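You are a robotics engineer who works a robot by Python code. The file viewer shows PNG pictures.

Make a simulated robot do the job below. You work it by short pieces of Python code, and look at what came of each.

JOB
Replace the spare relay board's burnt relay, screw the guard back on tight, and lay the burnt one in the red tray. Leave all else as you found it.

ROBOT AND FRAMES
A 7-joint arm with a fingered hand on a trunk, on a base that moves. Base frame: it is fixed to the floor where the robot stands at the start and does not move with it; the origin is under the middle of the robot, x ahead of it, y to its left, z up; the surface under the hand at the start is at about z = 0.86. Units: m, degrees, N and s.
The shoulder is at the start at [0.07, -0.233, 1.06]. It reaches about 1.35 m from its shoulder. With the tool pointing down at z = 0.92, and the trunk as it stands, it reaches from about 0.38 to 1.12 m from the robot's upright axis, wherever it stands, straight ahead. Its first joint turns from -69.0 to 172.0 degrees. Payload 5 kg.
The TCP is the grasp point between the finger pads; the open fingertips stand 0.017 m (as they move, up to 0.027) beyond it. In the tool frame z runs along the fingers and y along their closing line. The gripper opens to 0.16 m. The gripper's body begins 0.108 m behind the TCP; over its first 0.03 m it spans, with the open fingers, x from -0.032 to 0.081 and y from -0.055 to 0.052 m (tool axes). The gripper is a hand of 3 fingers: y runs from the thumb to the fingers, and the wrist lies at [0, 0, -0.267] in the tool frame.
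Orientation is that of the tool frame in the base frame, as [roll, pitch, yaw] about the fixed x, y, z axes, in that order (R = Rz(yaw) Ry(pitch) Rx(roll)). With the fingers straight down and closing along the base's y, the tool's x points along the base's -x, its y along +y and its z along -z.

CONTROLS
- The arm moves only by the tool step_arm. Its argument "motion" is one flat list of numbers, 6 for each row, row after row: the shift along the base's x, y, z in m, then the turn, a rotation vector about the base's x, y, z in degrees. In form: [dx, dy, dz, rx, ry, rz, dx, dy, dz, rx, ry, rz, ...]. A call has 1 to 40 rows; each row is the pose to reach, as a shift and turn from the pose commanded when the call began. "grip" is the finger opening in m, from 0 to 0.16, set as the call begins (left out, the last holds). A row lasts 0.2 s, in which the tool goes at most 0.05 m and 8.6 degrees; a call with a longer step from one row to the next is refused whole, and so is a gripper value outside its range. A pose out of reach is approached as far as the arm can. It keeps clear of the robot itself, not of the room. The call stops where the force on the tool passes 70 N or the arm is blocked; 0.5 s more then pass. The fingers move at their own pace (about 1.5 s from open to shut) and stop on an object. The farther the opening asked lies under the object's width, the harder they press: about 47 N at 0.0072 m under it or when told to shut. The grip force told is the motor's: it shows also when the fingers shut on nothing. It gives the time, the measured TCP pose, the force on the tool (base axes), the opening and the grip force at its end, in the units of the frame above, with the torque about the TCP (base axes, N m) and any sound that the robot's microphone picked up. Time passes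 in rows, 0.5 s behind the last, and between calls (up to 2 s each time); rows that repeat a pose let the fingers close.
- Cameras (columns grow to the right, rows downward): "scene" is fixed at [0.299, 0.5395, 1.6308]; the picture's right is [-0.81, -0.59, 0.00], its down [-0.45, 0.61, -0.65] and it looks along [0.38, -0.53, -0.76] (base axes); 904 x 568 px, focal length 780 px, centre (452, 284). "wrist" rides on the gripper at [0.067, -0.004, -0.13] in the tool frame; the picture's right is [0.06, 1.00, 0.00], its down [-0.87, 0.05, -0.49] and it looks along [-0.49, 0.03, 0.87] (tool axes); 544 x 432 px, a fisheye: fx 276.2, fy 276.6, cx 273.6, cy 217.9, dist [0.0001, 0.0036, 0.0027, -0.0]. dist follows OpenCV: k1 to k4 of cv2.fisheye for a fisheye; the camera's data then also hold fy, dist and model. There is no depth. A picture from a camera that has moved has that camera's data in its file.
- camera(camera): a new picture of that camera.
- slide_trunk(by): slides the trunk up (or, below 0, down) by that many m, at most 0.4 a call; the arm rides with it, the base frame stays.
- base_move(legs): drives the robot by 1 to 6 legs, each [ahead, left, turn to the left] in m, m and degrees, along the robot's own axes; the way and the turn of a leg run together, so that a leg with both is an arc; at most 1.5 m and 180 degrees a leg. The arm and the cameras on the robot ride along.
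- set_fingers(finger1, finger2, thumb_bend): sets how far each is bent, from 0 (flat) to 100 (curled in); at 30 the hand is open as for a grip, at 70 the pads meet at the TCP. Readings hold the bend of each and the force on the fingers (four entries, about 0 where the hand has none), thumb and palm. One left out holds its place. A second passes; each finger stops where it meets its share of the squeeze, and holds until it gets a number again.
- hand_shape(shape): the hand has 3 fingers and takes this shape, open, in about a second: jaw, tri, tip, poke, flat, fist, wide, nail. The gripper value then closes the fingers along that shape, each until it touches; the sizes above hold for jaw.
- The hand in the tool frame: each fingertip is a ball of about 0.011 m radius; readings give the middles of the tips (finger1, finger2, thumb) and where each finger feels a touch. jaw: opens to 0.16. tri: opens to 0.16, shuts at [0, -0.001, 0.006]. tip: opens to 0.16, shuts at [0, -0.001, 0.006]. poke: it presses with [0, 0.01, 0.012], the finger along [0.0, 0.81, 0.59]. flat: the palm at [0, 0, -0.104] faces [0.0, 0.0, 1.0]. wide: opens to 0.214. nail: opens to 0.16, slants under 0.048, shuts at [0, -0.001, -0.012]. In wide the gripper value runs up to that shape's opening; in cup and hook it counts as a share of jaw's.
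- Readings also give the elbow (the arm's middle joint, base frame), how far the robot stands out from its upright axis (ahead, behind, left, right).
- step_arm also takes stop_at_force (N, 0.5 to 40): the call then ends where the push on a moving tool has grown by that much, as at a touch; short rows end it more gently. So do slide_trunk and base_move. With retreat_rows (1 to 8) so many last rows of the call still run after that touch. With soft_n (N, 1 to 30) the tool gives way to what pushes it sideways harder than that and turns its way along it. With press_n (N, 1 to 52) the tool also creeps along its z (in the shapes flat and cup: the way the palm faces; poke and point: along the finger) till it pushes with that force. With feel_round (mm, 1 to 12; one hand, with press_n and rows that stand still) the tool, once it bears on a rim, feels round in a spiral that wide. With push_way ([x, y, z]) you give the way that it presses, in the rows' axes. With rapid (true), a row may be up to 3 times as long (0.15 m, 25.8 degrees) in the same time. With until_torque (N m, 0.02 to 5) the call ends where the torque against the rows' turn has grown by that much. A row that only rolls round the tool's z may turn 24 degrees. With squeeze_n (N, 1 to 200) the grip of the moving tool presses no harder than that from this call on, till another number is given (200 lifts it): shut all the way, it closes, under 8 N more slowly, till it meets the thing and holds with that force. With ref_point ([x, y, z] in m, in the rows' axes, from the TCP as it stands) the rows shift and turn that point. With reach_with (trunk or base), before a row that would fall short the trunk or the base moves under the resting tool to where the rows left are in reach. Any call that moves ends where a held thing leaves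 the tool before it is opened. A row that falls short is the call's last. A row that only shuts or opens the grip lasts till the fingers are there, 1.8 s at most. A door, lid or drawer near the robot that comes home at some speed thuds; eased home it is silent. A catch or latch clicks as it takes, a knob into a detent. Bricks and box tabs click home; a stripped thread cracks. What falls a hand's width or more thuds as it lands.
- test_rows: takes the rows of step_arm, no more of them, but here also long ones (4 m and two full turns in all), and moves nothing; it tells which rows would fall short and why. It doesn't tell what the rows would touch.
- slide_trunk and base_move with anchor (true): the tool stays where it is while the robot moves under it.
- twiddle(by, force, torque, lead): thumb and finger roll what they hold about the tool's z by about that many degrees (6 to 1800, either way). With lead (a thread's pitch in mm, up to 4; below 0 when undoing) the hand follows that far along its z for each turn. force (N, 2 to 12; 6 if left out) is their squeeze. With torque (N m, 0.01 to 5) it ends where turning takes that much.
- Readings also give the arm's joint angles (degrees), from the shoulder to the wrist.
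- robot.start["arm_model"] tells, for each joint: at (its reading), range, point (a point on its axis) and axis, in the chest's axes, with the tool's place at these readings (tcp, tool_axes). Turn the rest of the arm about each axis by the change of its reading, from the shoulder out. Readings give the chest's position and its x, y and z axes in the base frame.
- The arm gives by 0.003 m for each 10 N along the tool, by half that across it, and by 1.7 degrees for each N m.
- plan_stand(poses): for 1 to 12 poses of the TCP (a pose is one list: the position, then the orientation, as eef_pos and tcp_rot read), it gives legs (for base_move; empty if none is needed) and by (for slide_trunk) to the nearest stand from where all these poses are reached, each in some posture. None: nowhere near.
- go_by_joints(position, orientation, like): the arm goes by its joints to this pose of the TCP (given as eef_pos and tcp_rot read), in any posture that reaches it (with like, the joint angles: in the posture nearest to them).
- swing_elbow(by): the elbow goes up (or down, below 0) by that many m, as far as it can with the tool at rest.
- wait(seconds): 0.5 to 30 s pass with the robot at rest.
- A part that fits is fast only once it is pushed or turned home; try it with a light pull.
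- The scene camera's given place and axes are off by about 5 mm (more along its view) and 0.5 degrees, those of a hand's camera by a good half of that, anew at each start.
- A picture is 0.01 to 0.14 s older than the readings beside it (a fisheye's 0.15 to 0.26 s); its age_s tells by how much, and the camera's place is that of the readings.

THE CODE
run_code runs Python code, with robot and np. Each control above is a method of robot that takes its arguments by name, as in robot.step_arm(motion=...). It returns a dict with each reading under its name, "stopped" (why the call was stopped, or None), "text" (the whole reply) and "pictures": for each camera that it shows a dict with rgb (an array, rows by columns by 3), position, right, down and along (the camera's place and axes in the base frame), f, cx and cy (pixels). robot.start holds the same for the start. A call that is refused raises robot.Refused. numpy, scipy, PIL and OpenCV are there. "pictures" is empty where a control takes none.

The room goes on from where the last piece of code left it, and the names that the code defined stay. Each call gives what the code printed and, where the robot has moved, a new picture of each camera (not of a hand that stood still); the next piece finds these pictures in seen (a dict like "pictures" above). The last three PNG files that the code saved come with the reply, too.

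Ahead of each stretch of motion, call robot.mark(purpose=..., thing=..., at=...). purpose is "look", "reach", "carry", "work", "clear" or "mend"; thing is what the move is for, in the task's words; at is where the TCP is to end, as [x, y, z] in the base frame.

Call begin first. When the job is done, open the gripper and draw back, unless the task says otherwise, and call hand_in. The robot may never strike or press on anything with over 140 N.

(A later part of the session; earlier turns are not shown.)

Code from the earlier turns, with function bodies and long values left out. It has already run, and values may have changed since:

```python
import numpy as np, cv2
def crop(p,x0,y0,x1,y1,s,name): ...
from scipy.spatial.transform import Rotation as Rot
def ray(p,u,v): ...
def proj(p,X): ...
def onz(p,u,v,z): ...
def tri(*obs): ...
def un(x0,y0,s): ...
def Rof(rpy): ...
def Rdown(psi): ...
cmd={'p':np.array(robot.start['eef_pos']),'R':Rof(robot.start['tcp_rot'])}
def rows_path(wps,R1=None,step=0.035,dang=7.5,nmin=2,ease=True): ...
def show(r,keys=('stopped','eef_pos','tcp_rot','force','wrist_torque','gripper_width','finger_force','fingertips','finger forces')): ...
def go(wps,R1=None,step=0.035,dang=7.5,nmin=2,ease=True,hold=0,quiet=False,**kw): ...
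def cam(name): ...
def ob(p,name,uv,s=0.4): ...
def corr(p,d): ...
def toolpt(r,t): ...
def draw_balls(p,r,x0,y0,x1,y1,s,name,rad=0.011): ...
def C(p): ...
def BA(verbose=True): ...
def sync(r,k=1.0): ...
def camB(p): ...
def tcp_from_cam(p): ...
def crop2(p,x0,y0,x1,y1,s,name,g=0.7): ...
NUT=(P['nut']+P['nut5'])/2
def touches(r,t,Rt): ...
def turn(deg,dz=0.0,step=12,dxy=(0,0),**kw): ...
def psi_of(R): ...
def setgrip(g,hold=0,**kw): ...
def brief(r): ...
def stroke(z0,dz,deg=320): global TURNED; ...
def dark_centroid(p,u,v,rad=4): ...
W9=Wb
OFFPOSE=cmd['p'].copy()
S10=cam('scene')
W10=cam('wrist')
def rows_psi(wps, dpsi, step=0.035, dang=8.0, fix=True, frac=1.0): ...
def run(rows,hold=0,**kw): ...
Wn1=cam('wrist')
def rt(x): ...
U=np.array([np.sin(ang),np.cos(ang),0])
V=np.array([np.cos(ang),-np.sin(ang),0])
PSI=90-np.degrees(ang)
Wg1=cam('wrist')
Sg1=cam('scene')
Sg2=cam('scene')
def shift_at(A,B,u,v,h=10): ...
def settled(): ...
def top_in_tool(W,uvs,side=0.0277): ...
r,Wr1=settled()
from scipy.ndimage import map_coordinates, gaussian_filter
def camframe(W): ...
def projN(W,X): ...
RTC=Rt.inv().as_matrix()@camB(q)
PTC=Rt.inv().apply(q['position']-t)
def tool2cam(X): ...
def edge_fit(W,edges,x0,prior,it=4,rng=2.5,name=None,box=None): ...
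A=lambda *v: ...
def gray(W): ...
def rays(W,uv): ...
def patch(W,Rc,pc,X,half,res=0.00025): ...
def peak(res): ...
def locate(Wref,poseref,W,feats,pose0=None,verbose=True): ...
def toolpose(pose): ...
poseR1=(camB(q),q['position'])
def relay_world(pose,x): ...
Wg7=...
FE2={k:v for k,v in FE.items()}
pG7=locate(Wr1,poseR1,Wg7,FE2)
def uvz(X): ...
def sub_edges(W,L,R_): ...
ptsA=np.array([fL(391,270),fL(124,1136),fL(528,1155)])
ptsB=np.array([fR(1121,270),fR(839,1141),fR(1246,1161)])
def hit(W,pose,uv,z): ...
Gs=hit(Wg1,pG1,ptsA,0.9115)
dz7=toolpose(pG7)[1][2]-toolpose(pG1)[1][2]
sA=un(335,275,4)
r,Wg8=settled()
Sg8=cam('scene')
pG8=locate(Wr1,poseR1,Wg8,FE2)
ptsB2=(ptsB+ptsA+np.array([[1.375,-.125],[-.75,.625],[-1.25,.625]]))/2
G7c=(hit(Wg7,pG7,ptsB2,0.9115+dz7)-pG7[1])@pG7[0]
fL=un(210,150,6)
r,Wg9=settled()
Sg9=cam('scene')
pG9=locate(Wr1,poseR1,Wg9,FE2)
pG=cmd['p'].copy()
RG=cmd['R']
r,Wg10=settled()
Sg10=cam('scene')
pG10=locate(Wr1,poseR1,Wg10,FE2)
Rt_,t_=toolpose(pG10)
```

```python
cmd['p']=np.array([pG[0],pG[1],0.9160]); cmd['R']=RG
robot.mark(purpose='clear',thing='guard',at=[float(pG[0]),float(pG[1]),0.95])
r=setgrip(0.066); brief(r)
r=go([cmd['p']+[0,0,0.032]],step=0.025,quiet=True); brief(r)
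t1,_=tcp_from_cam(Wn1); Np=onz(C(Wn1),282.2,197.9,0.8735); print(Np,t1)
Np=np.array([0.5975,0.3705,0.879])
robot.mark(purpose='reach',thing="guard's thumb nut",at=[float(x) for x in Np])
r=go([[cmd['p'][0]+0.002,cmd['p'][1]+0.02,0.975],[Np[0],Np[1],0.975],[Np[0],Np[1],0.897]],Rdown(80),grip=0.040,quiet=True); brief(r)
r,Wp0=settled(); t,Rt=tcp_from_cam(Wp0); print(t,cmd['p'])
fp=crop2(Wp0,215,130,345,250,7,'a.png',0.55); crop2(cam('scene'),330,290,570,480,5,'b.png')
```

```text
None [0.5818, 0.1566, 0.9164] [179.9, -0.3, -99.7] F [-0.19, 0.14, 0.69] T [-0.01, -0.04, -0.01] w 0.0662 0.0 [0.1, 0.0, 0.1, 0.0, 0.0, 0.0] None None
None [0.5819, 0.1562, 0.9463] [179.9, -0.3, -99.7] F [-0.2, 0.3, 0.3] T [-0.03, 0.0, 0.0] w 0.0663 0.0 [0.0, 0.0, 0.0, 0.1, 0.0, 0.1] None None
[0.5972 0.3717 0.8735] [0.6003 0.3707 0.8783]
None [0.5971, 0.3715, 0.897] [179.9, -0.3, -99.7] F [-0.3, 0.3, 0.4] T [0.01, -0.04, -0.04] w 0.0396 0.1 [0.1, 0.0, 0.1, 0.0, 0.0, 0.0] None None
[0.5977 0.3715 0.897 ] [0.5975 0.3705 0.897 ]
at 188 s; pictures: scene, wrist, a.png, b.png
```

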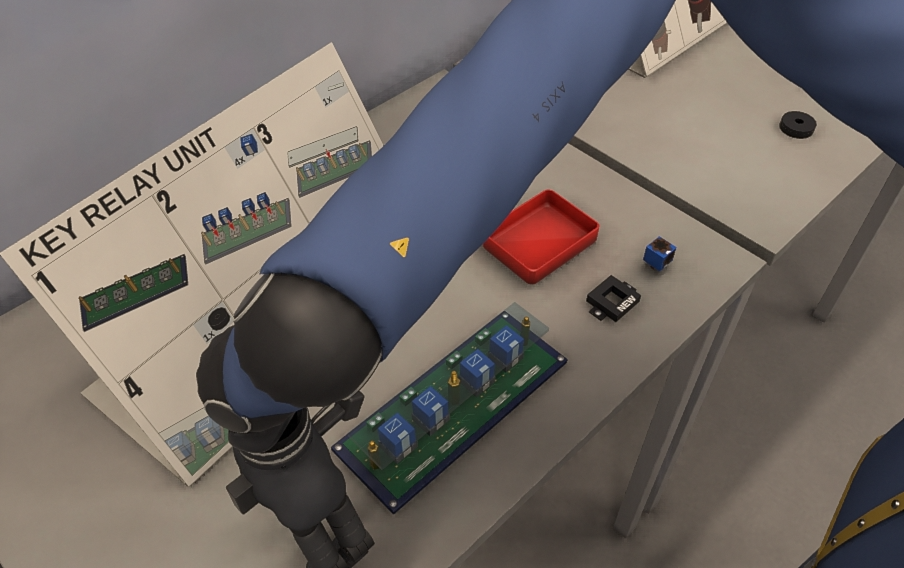

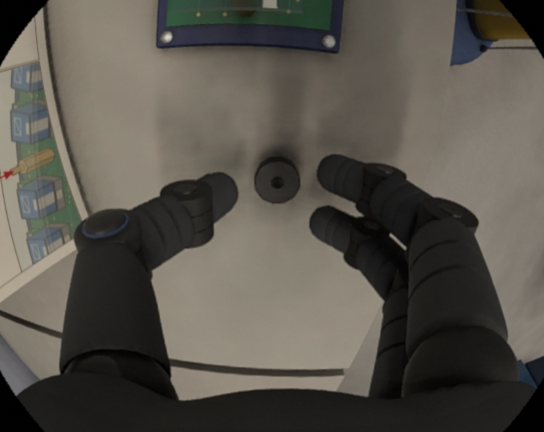

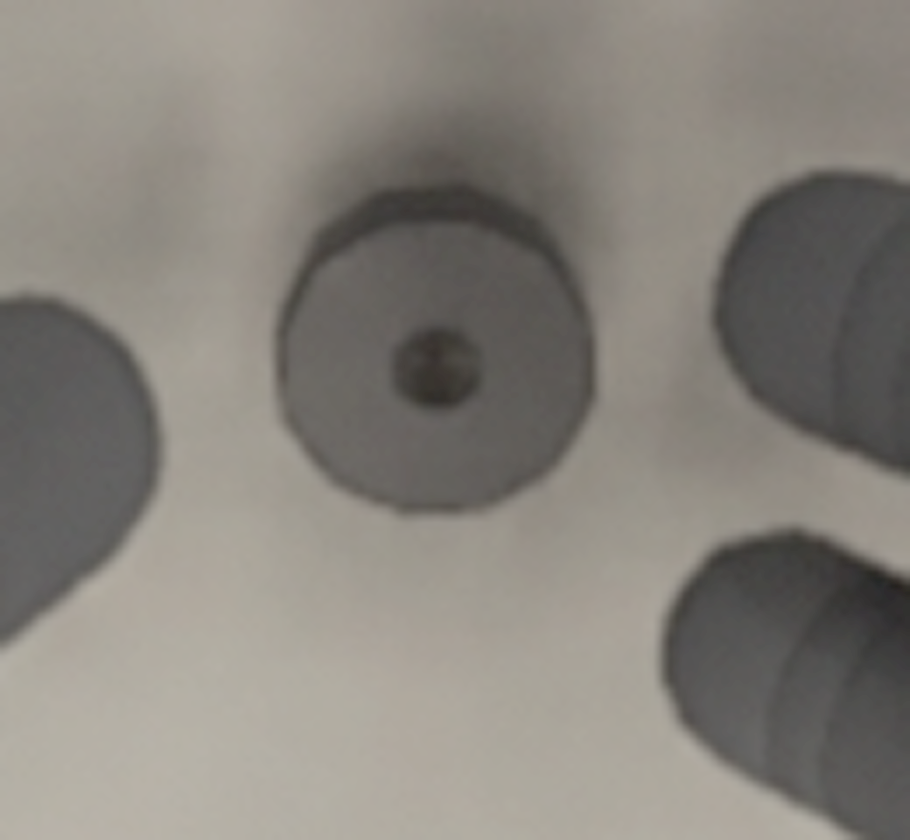

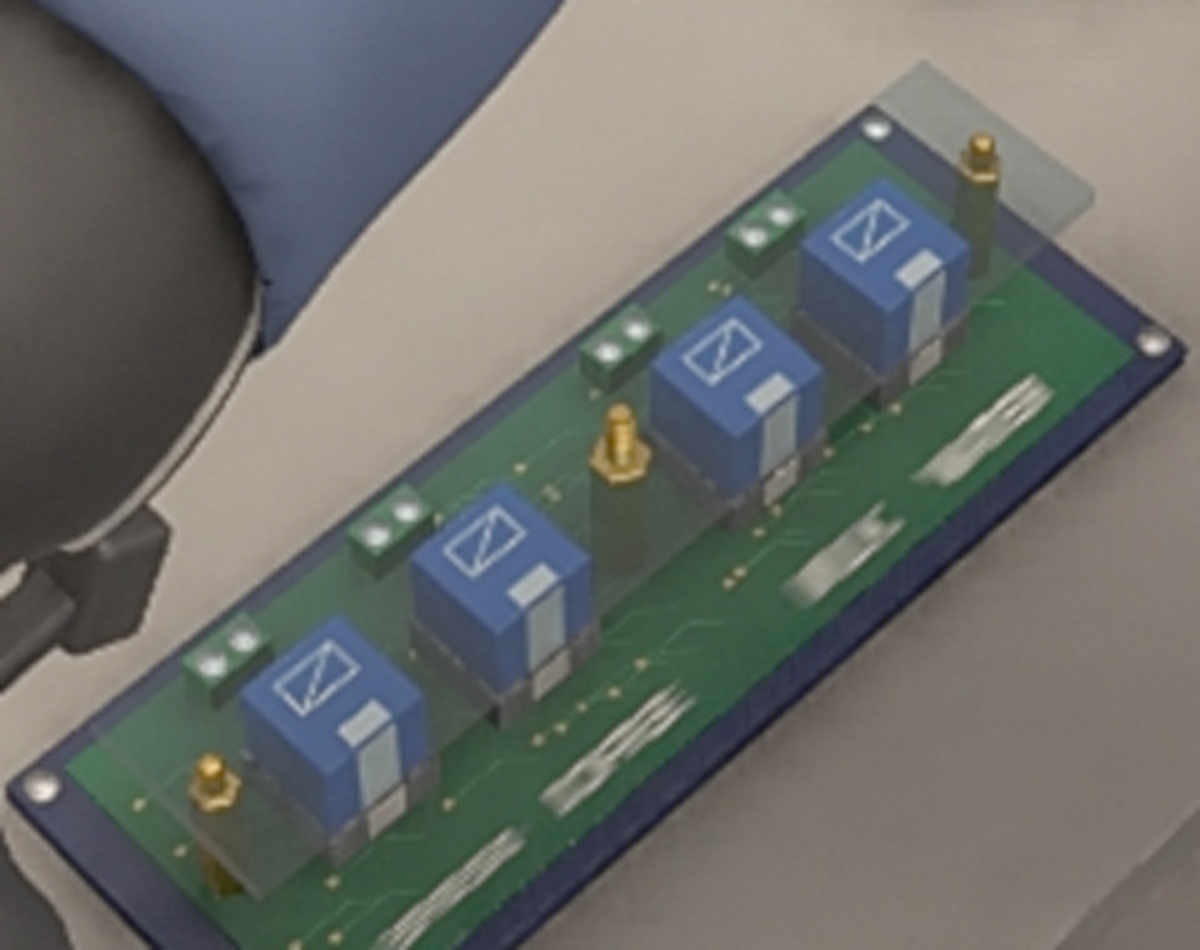

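```python
d=onz(C(Wp0),*fp(437,367),0.8735)-t; print(Rt.inv().apply(d))
tg=cmd['p']+[d[0],d[1],0]; pN=tg.copy()
r=go([[tg[0],tg[1],0.884],[tg[0],tg[1],0.875]],step=0.002,ease=False,stop_at_force=2.5,grip=0.035,quiet=True); brief(r)
cmd['p']=np.array([tg[0],tg[1],r['eef_pos'][2]]); cmd['R']=Rdown(80)
r=setgrip(0.0,hold=6,squeeze_n=18); brief(r)
r,Wp1=settled(); brief(r); print(r['fingertips'],tcp_from_cam(Wp1)[0])
crop2(np.hstack([W10['rgb'][140:250,215:335],Wp1['rgb'][140:250,215:335]]),0,0,240,110,6,'a.png',0.55)
```

```text
[0.0009 0.0003 0.0235]
stopped in row 12: the force on the tool changed by as much as was asked; the commanded pose now lies on the row's line, as far along as the tool got [0.5962, 0.3698, 0.8775] [-180.0, -0.3, -99.7] F [-0.4, 0.0, -0.1] T [-0.03, -0.04, -0.02] w 0.0362 0.1 [0.1, 0.0, 0.0, 0.0, 0.6, 0.0] [None, None, [-0.0045, -0.0328, 0.018]] None
None [0.5963, 0.3698, 0.8774] [-180.0, -0.4, -99.7] F [0.15, -0.08, 0.91] T [0.01, -0.02, 0.01] w 0.017 12.8 [4.6, 5.0, 0.1, 0.0, 10.4, 0.0] [[0.009, 0.0106, 0.006], [-0.009, 0.0131, 0.0063], [-0.0005, -0.0098, 0.0047]] None
None [0.5963, 0.3699, 0.8774] [-180.0, -0.3, -99.7] F [-0.21, 0.18, 0.27] T [-0.02, -0.02, 0.0] w 0.0169 12.6 [5.1, 5.1, 0.0, 0.1, 10.8, 0.0] [[0.009, 0.0109, 0.0056], [-0.0092, 0.0133, 0.0062], [-0.0005, -0.0102, 0.0043]] None
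[[0.0151, 0.0172, 0.0065], [-0.0152, 0.0193, 0.0065], [-0.0004, -0.0192, 0.0039]] [0.5976 0.3701 0.8773]
at 193 s; pictures: scene, wrist, a.png
```

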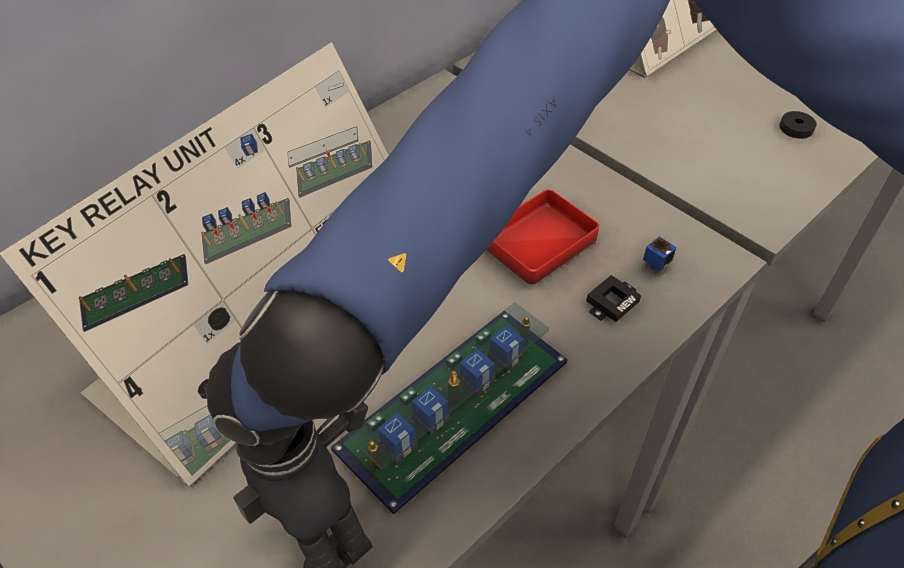

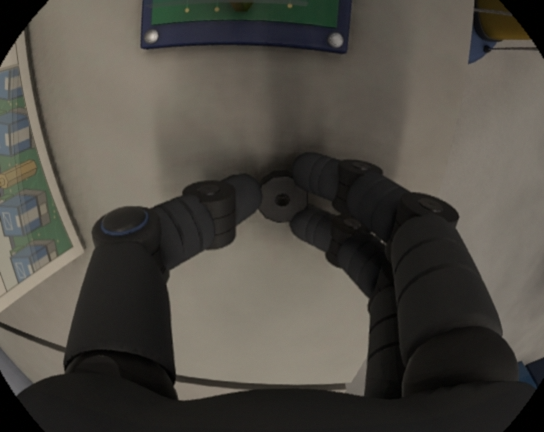

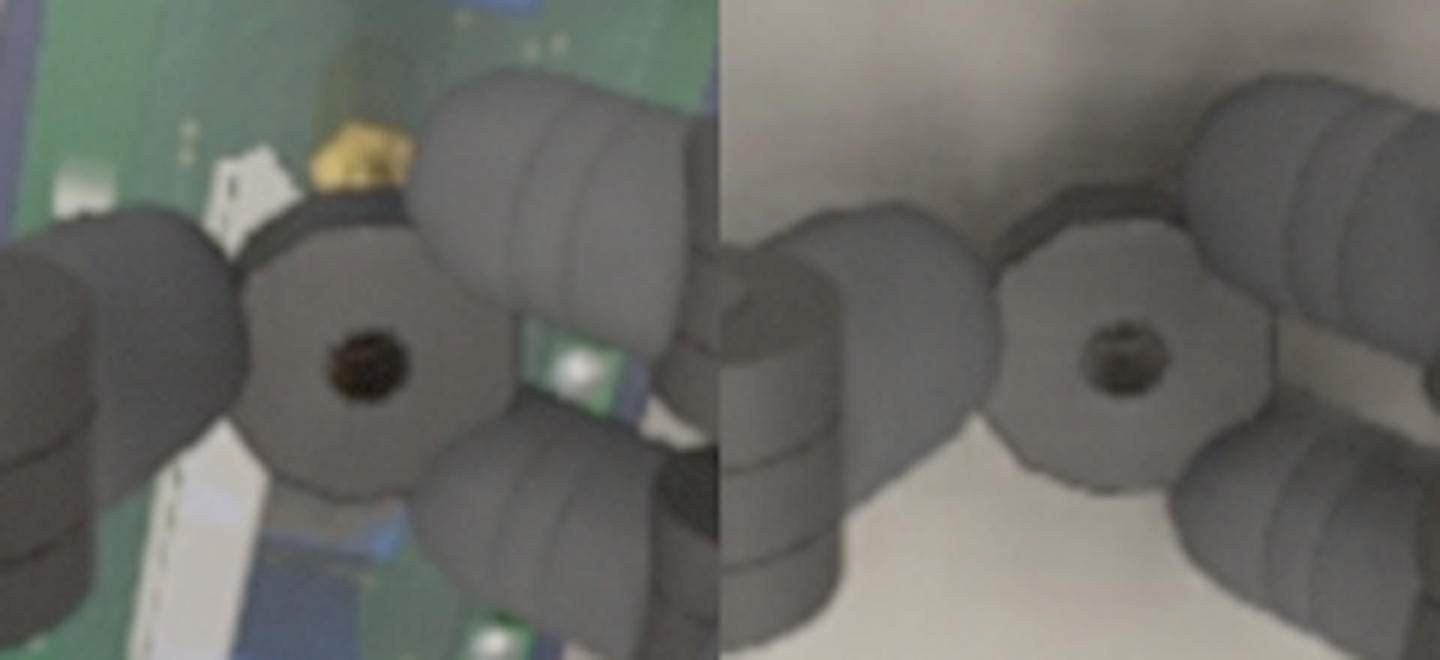

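```python
def hole_center(W,u0,v0,rad=9):
    g=gaussian_filter(gray(W),0.6); ys,xs=np.mgrid[0:g.shape[0],0:g.shape[1]]; c_=np.array([u0,v0],float)
    for _ in range(4):
        rr=np.hypot(xs-c_[0],(ys-c_[1])/0.92); ring=np.median(g[(rr>9)&(rr<12)]); core=np.percentile(g[rr<5],60)
        w=np.clip((ring-g)/(ring-core),0,1)*(rr<rad); w[w<0.25]=0; c_=np.array([(w*xs).sum(),(w*ys).sum()])/w.sum()
    return c_
def in_tool(W,uv,z):
    d=RTC@rays(W,np.atleast_2d(uv))[0]; return PTC+d*(z-PTC[2])/d[2]
h9=hole_center(W9,276,201); h10=hole_center(W10,276,201); hp=hole_center(Wp1,282.2,199.2); print(h9,h10,hp)
n9=in_tool(W9,h9,0.001); nT=in_tool(Wp1,hp,0.0025); print(n9,nT)
off=Rdown(268).apply(nT-n9); tg=np.array([OFFPOSE[0]-off[0],OFFPOSE[1]-off[1],0.9606]); print(tg)
robot.mark(purpose='carry',thing="guard's thumb nut",at=[float(tg[0]),float(tg[1]),0.938])
r=go([cmd['p']+[0,0,0.012]],step=0.006,quiet=True); brief(r)
rows=rows_path([[cmd['p'][0],cmd['p'][1],0.98],[tg[0],tg[1]+0.02,0.985],tg],None,nmin=29)
n=len(rows); t_=np.arange(1,n+1)/n; rows[:,5]=188*(.5*t_+.5*(3*t_**2-2*t_**3))
tt=robot.test_rows(motion=[float(x) for x in rows.ravel()])['text']; print(tt)
if tt.startswith('every') and r['finger_force']>8:
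    r=run(rows); brief(r); print(r['joint angles'])
    r,Wp2=settled(); Sp2=cam('scene'); print(tcp_from_cam(Wp2)[0],cmd['p'])
    crop2(np.hstack([W10['rgb'][140:250,215:335],Wp2['rgb'][140:250,215:335]]),0,0,240,110,6,'a.png',0.55)
    crop2(np.hstack([S10['rgb'][325:405,415:495],Sp2['rgb'][325:405,415:495]]),0,0,160,80,9,'b.png',0.55)
```

```text
[275.9513 200.889 ] [276.1559 200.7787] [282.6671 199.3583]
[-0.0006 -0.0001  0.001 ] [-0.0002  0.0034  0.0025]
[0.5785 0.1554 0.9606]
None [0.5956, 0.3704, 0.8913] [179.9, -0.4, -99.7] F [-0.4, -0.6, -0.4] T [-0.02, 0.02, -0.03] w 0.0169 12.7 [5.2, 5.1, 0.1, 0.0, 10.2, 0.0] [[0.0089, 0.0115, 0.0063], [-0.0104, 0.0134, 0.0065], [0.0001, -0.0104, 0.0045]] None
every row is in reach
fingertips at the last pose, as now bent (base frame): [[0.596, 0.17, 0.955], [0.597, 0.14, 0.955], [0.559, 0.157, 0.957]]
None [0.5783, 0.1553, 0.962] [179.9, -0.4, 88.1] F [0.7, 0.3, -0.5] T [0.0, -0.04, -0.02] w 0.0163 18.0 [8.4, 8.9, 0.0, 0.0, 16.0, 0.0] [[0.0098, 0.0109, 0.005], [-0.01, 0.0123, 0.0055], [-0.0005, -0.0105, 0.0049]] None
[150.1, -0.7, -126.9, 112.5, -32.2, 42.7, -152.2]
[0.5801 0.1554 0.9609] [0.5785 0.1554 0.9606]
at 201 s; pictures: scene, wrist, a.png, b.png
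```

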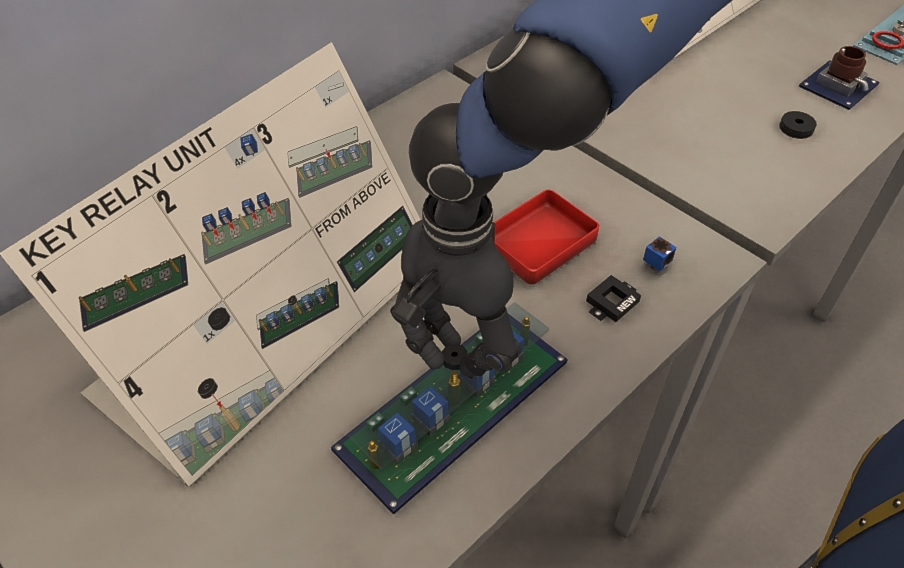

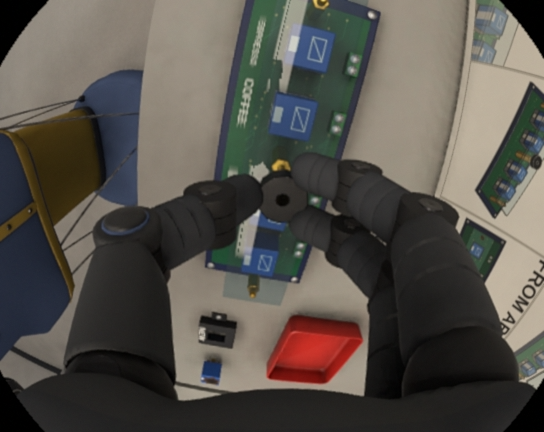

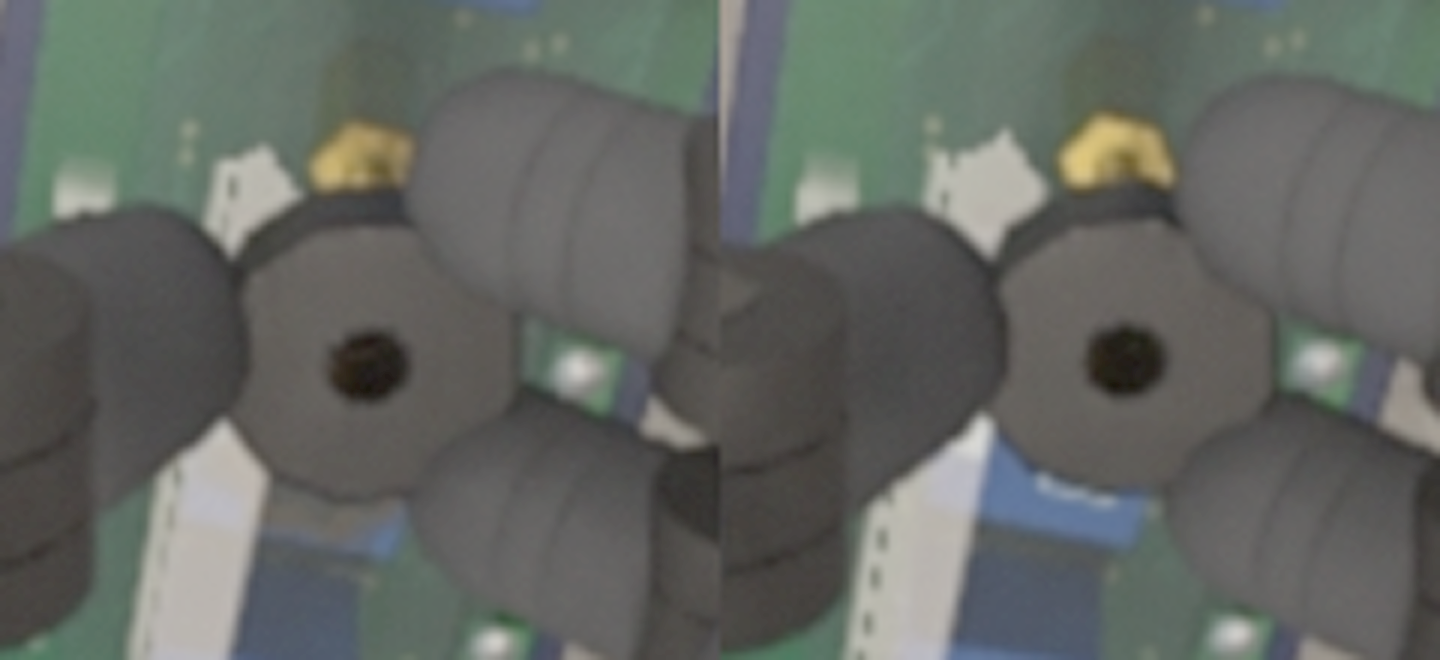

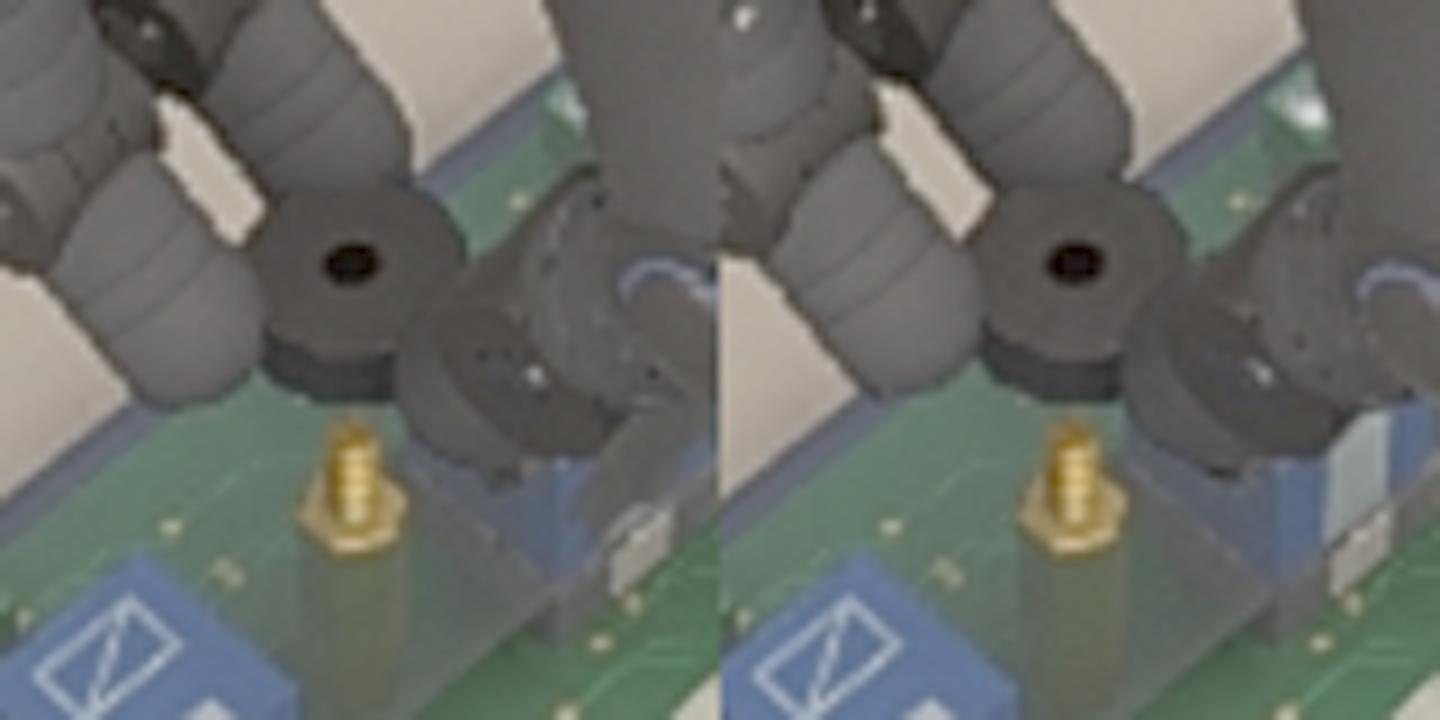

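```python
pS=cmd['p'].copy(); RS=cmd['R']
r=go([[pS[0],pS[1],0.949]],step=0.006,quiet=True); brief(r)
r=go([[pS[0],pS[1],0.931]],step=0.0015,ease=False,stop_at_force=3,quiet=True); brief(r); print(r['text'].splitlines()[-2:])
r,Wp3=settled(); brief(r); Sp3=cam('scene'); print(tcp_from_cam(Wp3)[0],hole_center(Wp3,282.6,199.3))
crop2(np.hstack([Wp2['rgb'][140:250,215:335],Wp3['rgb'][140:250,215:335]]),0,0,240,110,6,'a.png',0.55)
crop2(Sp3,420,340,490,400,10,'b.png',0.55)
```

```text
None [0.5779, 0.1571, 0.9492] [179.9, -0.4, 88.1] F [0.4, -0.1, -0.5] T [0.06, 0.02, 0.03] w 0.0163 17.6 [8.4, 9.1, 0.1, 0.1, 15.9, 0.0] [[0.0096, 0.0114, 0.0049], [-0.0098, 0.013, 0.006], [-0.0004, -0.01, 0.0053]] None
stopped in row 10: the force on the tool changed by as much as was asked; the commanded pose now lies on the row's line, as far along as the tool got [0.5791, 0.1562, 0.9368] [179.9, -0.4, 88.1] F [0.8, 0.2, -0.3] T [-0.02, -0.03, 0.03] w 0.016 18.4 [8.7, 9.3, 0.0, 0.1, 15.7, 0.0] [[0.0103, 0.0107, 0.0057], [-0.0102, 0.0132, 0.0058], [0.0001, -0.0096, 0.0044]] None
['chest axes: [[1.0, 0.0, -0.0036], [0.0, 1.0, 0.0011], [0.0036, -0.0011, 1.0]]', "stopped in row 10: the force on the tool changed by as much as was asked; the commanded pose now lies on the row's line, as far along as the tool got"]
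None [0.5789, 0.1562, 0.9367] [179.8, -0.4, 88.1] F [1.0, 0.13, -0.74] T [-0.04, -0.03, 0.0] w 0.016 18.3 [9.3, 10.0, 0.0, 0.1, 14.6, 0.1] [[0.009, 0.0105, 0.0062], [-0.0103, 0.013, 0.0056], [-0.0009, -0.0107, 0.0043]] None
[0.578  0.1559 0.9363] [281.8462 199.6715]
at 205 s; pictures: scene, wrist, a.png, b.png
```

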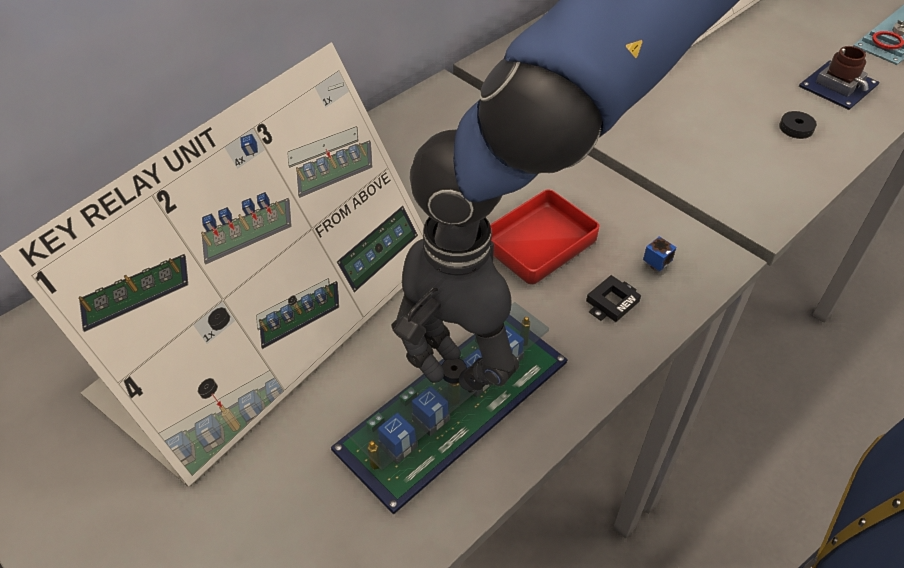

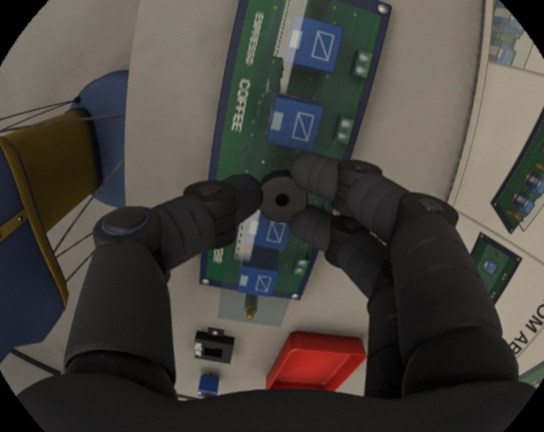

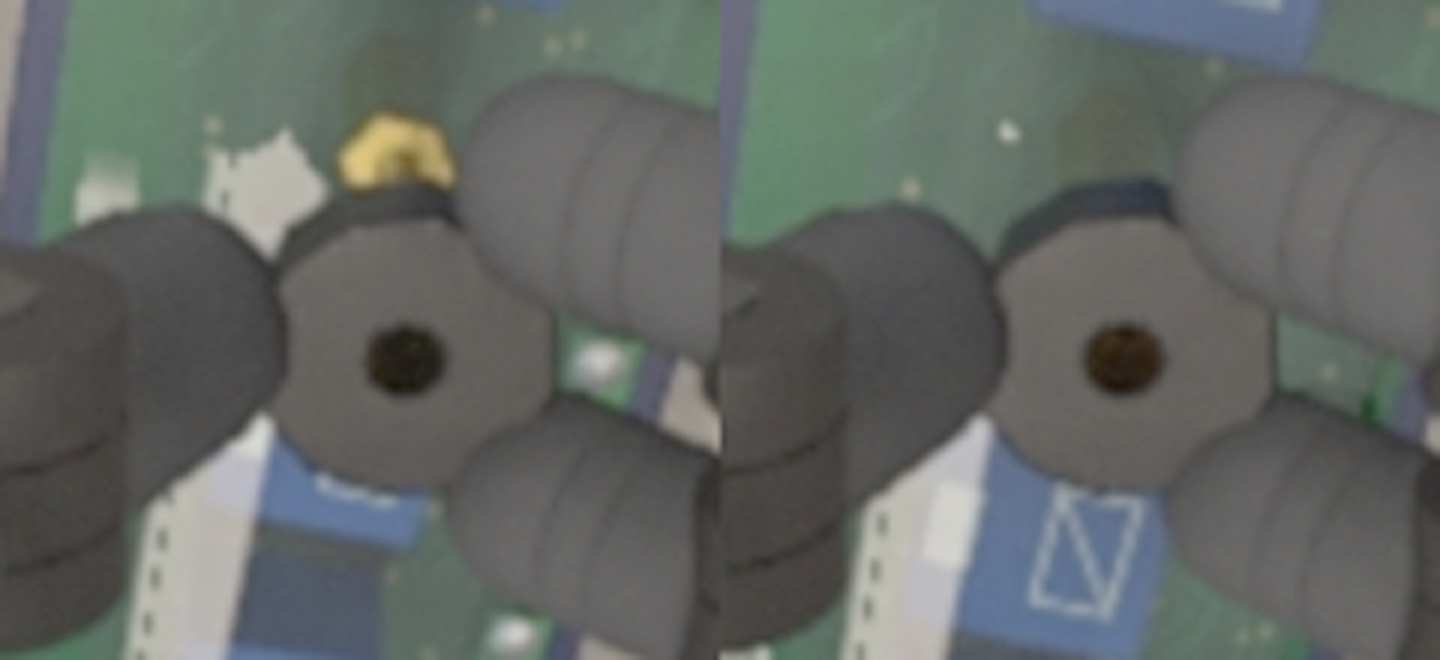

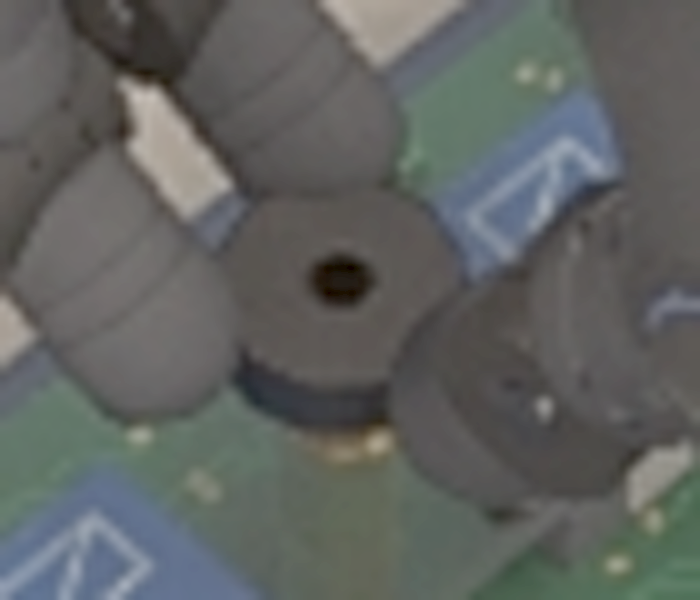

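```python
robot.mark(purpose='work',thing="guard's thumb nut",at=[float(NUT[0]),float(NUT[1]),0.9335])
cmd['p']=np.array([pS[0],pS[1],0.9365]); cmd['R']=RS
e=Rdown(268).apply([-0.0002,0.0030,0]); CEN=cmd['p']+e; print(CEN)
angs=-np.r_[np.arange(8,49,8),np.arange(64,321,16)]
rows=[]
for a_ in angs:
    d=e-Rot.from_euler('z',a_,degrees=True).apply(e)
    rows.append([d[0],d[1],-0.0010*min(1,abs(a_)/16)+0.001*a_/360,0,0,a_])
rows=np.array(rows)
r=run(rows,hold=2,until_torque=0.2); brief(r); print(r['text'].splitlines()[-2:])
TIN=320
Wq=cam('wrist'); Sq=cam('scene')
crop2(np.hstack([Wp3['rgb'][140:250,215:335],Wq['rgb'][140:250,215:335]]),0,0,240,110,6,'a.png',0.55)
crop2(Sq,420,340,490,400,10,'b.png',0.55)
```

```text
[0.5815 0.1551 0.9365]
None [0.5789, 0.154, 0.9352] [179.8, -0.2, 127.7] F [3.52, -0.46, 2.05] T [-0.02, -0.05, 0.03] w 0.0153 18.5 [10.5, 12.7, 0.1, 0.0, 14.8, 0.0] [[0.0106, 0.011, 0.0059], [-0.0102, 0.0118, 0.0062], [-0.0005, -0.0103, 0.0049]] None
['chest position: [0.0039, -0.0018, 1.0586]', 'chest axes: [[1.0, 0.0, -0.0045], [0.0, 1.0, 0.0015], [0.0045, -0.0015, 1.0]]']
at 210 s; pictures: scene, wrist, a.png, b.png
```

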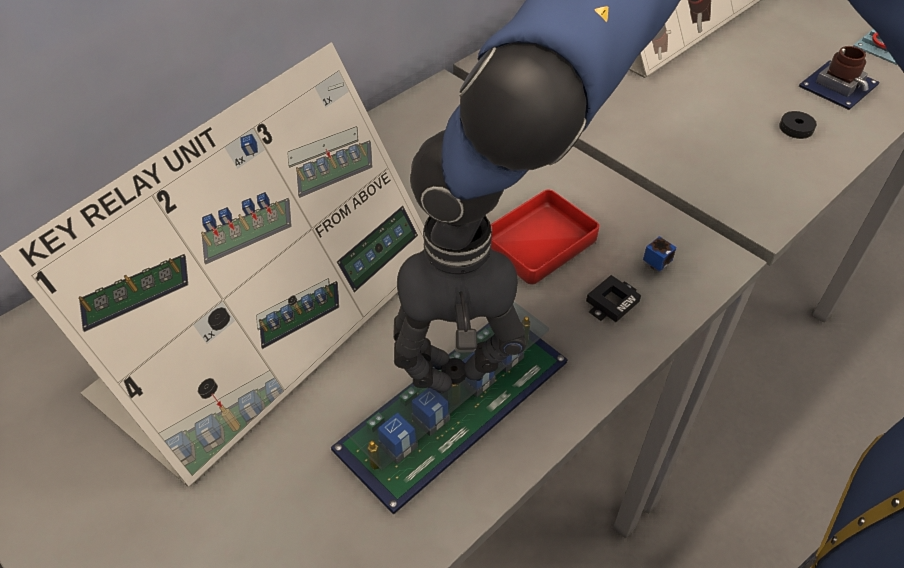

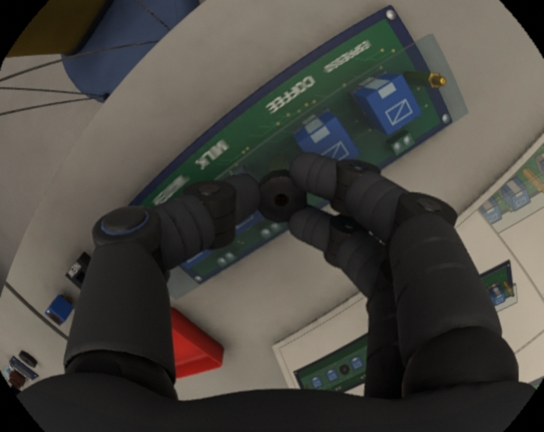

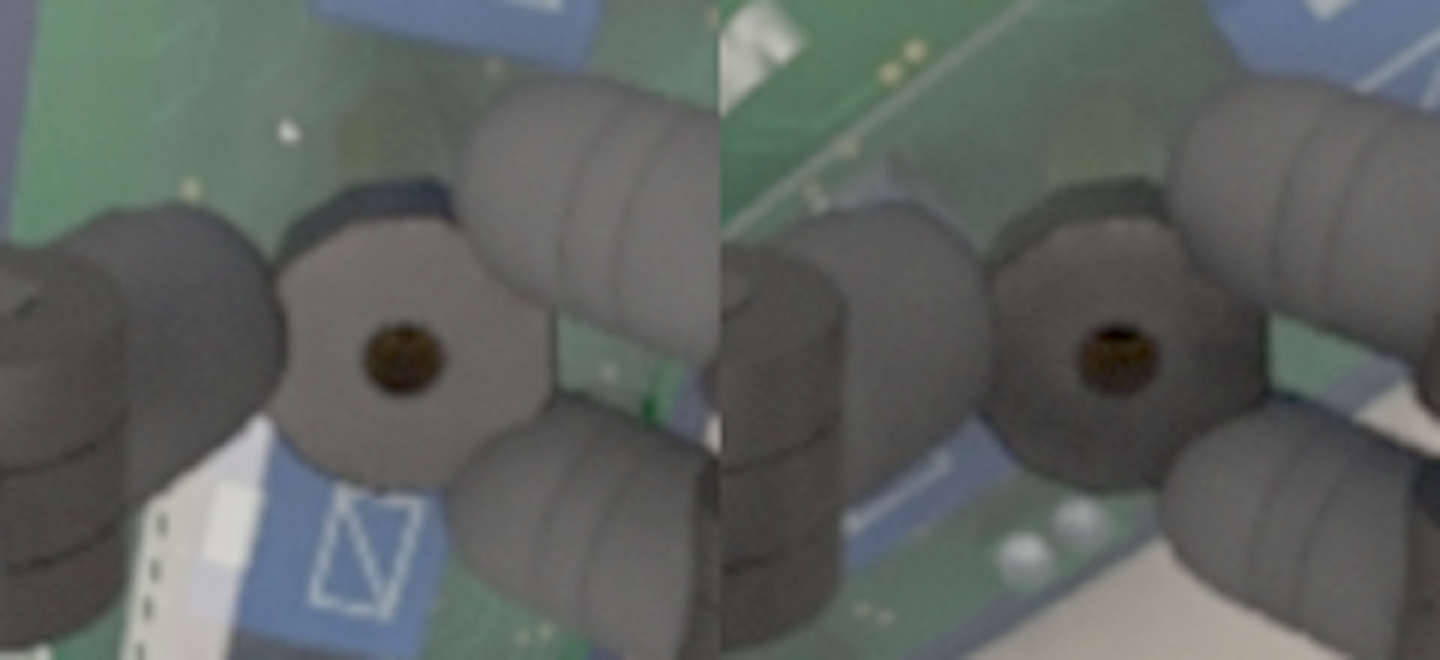

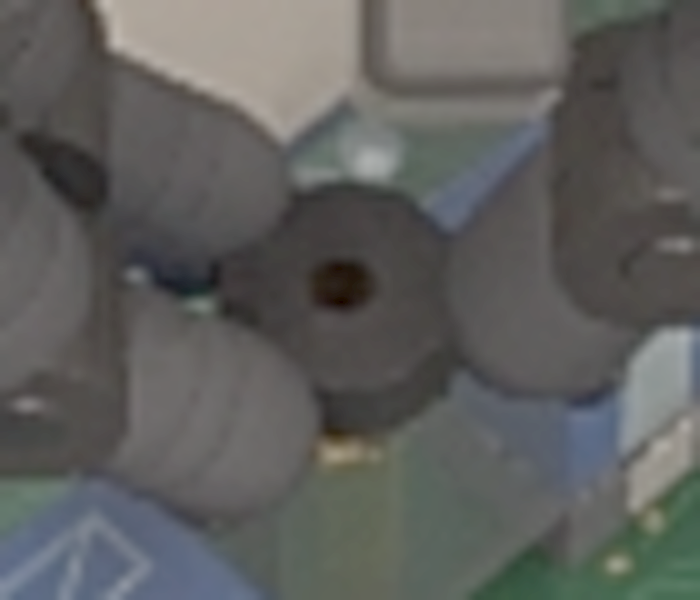

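```python
def nut_rise(S):
    g=gaussian_filter(gray(S),0.5); ys,xs=np.mgrid[0:g.shape[0],0:g.shape[1]]; c_=np.array([453.7,369.])
    for _ in range(4):
        rr=np.hypot(xs-c_[0],(ys-c_[1])/0.82); ring=np.median(g[(rr>5)&(rr<7)]); core=np.percentile(g[rr<2.5],30)
        w=np.clip((ring-g)/(ring-core),0,1)*(rr<4.5); w[w<0.25]=0; c_=np.array([(w*xs).sum(),(w*ys).sum()])/w.sum()
    return np.round(c_,2),round((370.26-c_[1])/0.526,2)
print(nut_rise(Sp3),nut_rise(Sq))
def regrip(z0,sq=18):
    r=setgrip(0.034)
    d=np.array([0.5820,0.1557])-cmd['p'][:2]; back=268-PSI_NOW[0]
    r=turn(back,dz=z0-cmd['p'][2],dxy=d,step=23); PSI_NOW[0]=268
    r=setgrip(0.0,squeeze_n=sq); brief(r); return r
PSI_NOW=[-52]
for z0 in (0.9357,0.9350,0.9344):
    regrip(z0)
    r=turn(-320,dz=-0.0009,step=16,hold=2,until_torque=0.15); brief(r)
    S=cam('scene'); print(nut_rise(S))
    if r['stopped']: break
    TIN+=320; PSI_NOW[0]=-52
print(TIN); crop2(S,420,340,490,400,10,'b.png',0.55); crop2(cam('wrist'),215,140,335,250,6,'a.png',0.55)
```

```text
(array([453.58, 367.59]), np.float64(5.07)) (array([453.52, 367.8 ]), np.float64(4.68))
None [0.5819, 0.1564, 0.9361] [-179.9, -0.2, 87.8] F [-0.22, -0.04, -0.01] T [0.0, -0.02, -0.02] w 0.0194 6.0 [1.1, 0.0, 0.1, 0.1, 0.1, 0.0] [[0.0087, 0.0069, 0.0059], None, None] None
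None [0.5811, 0.1562, 0.935] [-179.8, -0.4, 127.9] F [-3.02, -3.1, 0.25] T [0.01, -0.02, 0.02] w 0.0172 17.9 [8.8, 9.0, 0.0, 0.0, 15.3, 0.0] [[0.0087, 0.0085, 0.0051], [-0.0106, 0.0093, 0.0059], [-0.0002, -0.0128, 0.0041]] None
(array([453.34, 368.18]), np.float64(3.96))
None [0.5828, 0.1554, 0.9357] [-180.0, -0.1, 88.2] F [0.11, -0.12, 0.26] T [-0.03, -0.02, 0.0] w 0.0144 11.9 [2.8, 3.4, 0.0, 0.1, 6.0, 0.0] [[0.0088, 0.0079, 0.0061], [-0.0105, 0.0112, 0.007], [-0.0005, -0.0129, 0.0053]] None
None [0.5814, 0.1567, 0.9355] [180.0, -0.4, 127.9] F [-0.34, -2.54, 0.19] T [-0.02, -0.03, 0.03] w 0.0149 17.7 [9.9, 11.0, 0.0, 0.0, 18.0, 0.0] [[0.0105, 0.0071, 0.0063], [-0.0096, 0.0083, 0.0062], [-0.0001, -0.0132, 0.0036]] None
(array([453.74, 368.37]), np.float64(3.59))
None [0.5819, 0.1564, 0.9352] [180.0, -0.2, 87.8] F [0.06, -0.17, -0.03] T [0.0, 0.0, -0.03] w 0.0184 7.8 [1.4, 1.2, 0.0, 0.0, 2.0, 0.0] [[0.0089, 0.0082, 0.0068], [-0.0086, 0.0134, 0.0053], [-0.0012, -0.0132, 0.0051]] None
None [0.5802, 0.1559, 0.9337] [-179.7, -0.3, 127.8] F [-3.13, -3.53, 0.3] T [0.01, 0.02, 0.01] w 0.0174 17.6 [8.1, 8.1, 0.0, 0.0, 16.2, 0.0] [[0.0101, 0.0079, 0.0054], [-0.0092, 0.0102, 0.0051], [-0.0002, -0.0129, 0.0043]] None
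(array([453.44, 368.58]), np.float64(3.19))
1280
at 242 s; pictures: scene, wrist, b.png, a.png
```

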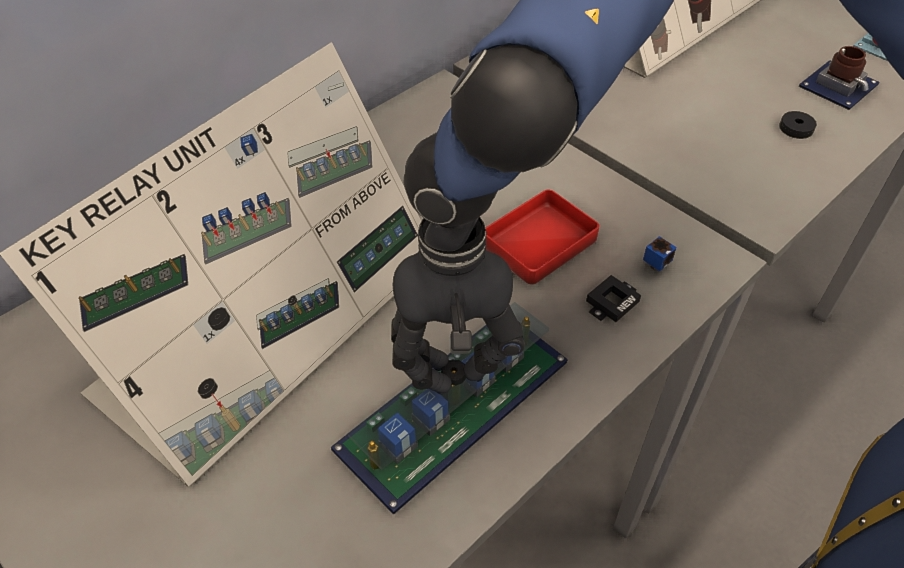

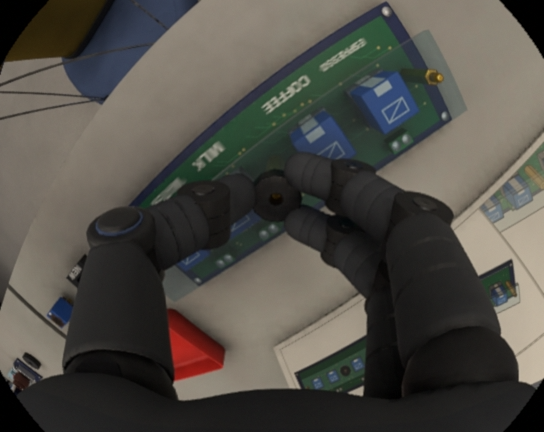

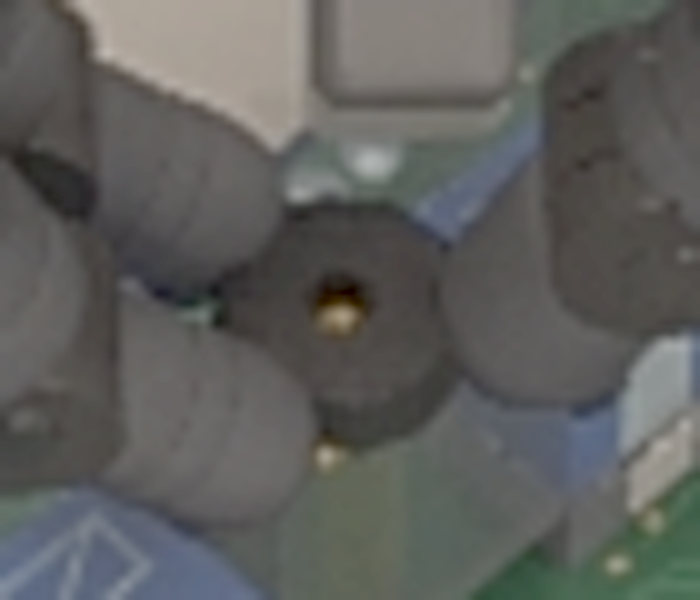

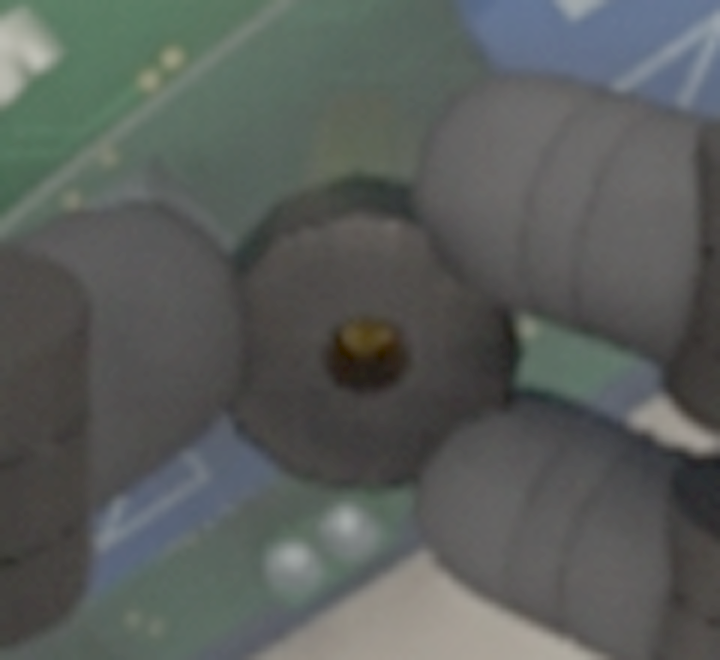

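```python
r=regrip(0.9338,sq=22)
if r['finger_force']<15: r=setgrip(0.0,hold=3); brief(r)
r=turn(-320,dz=-0.0005,step=8.5,hold=2,until_torque=0.18); brief(r); print(r['text'].splitlines()[-1])
if not r['stopped']: TIN+=320; PSI_NOW[0]=-52
S=cam('scene'); crop2(S,420,340,490,400,10,'b.png',0.55); crop2(cam('wrist'),215,140,335,250,6,'a.png',0.55)
```

```text
None [0.5829, 0.1562, 0.9349] [-179.7, -0.1, 87.8] F [-0.25, 0.04, 0.27] T [-0.01, -0.03, -0.03] w 0.0172 11.0 [2.6, 3.0, 0.1, 0.0, 5.7, 0.0] [[0.0105, 0.0087, 0.0059], [-0.0089, 0.0115, 0.0062], [-0.0011, -0.0128, 0.0054]] None
None [0.5826, 0.1562, 0.9349] [-179.8, -0.1, 87.8] F [-0.54, -0.01, 0.13] T [-0.03, -0.02, -0.02] w 0.0151 15.3 [6.2, 7.2, 0.1, 0.0, 14.5, 0.1] [[0.0107, 0.0085, 0.0062], [-0.0091, 0.0119, 0.0056], [-0.0015, -0.013, 0.0043]] None
STOP stopped in row 31: the torque grew by the amount asked; the commanded pose is now the measured one
stopped in row 31: the torque grew by the amount asked; the commanded pose is now the measured one [0.5794, 0.154, 0.9337] [179.8, -0.2, -165.2] F [-2.5, -0.5, -0.3] T [0.02, 0.03, 0.09] w 0.0142 22.8 [15.2, 11.6, 0.0, 0.0, 19.7, 0.0] [[0.0099, 0.0076, 0.0054], [-0.0101, 0.009, 0.0059], [0.0004, -0.0138, 0.0048]] None
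stopped in row 31: the torque grew by the amount asked; the commanded pose is now the measured one
at 257 s; pictures: scene, wrist, b.png, a.png
```

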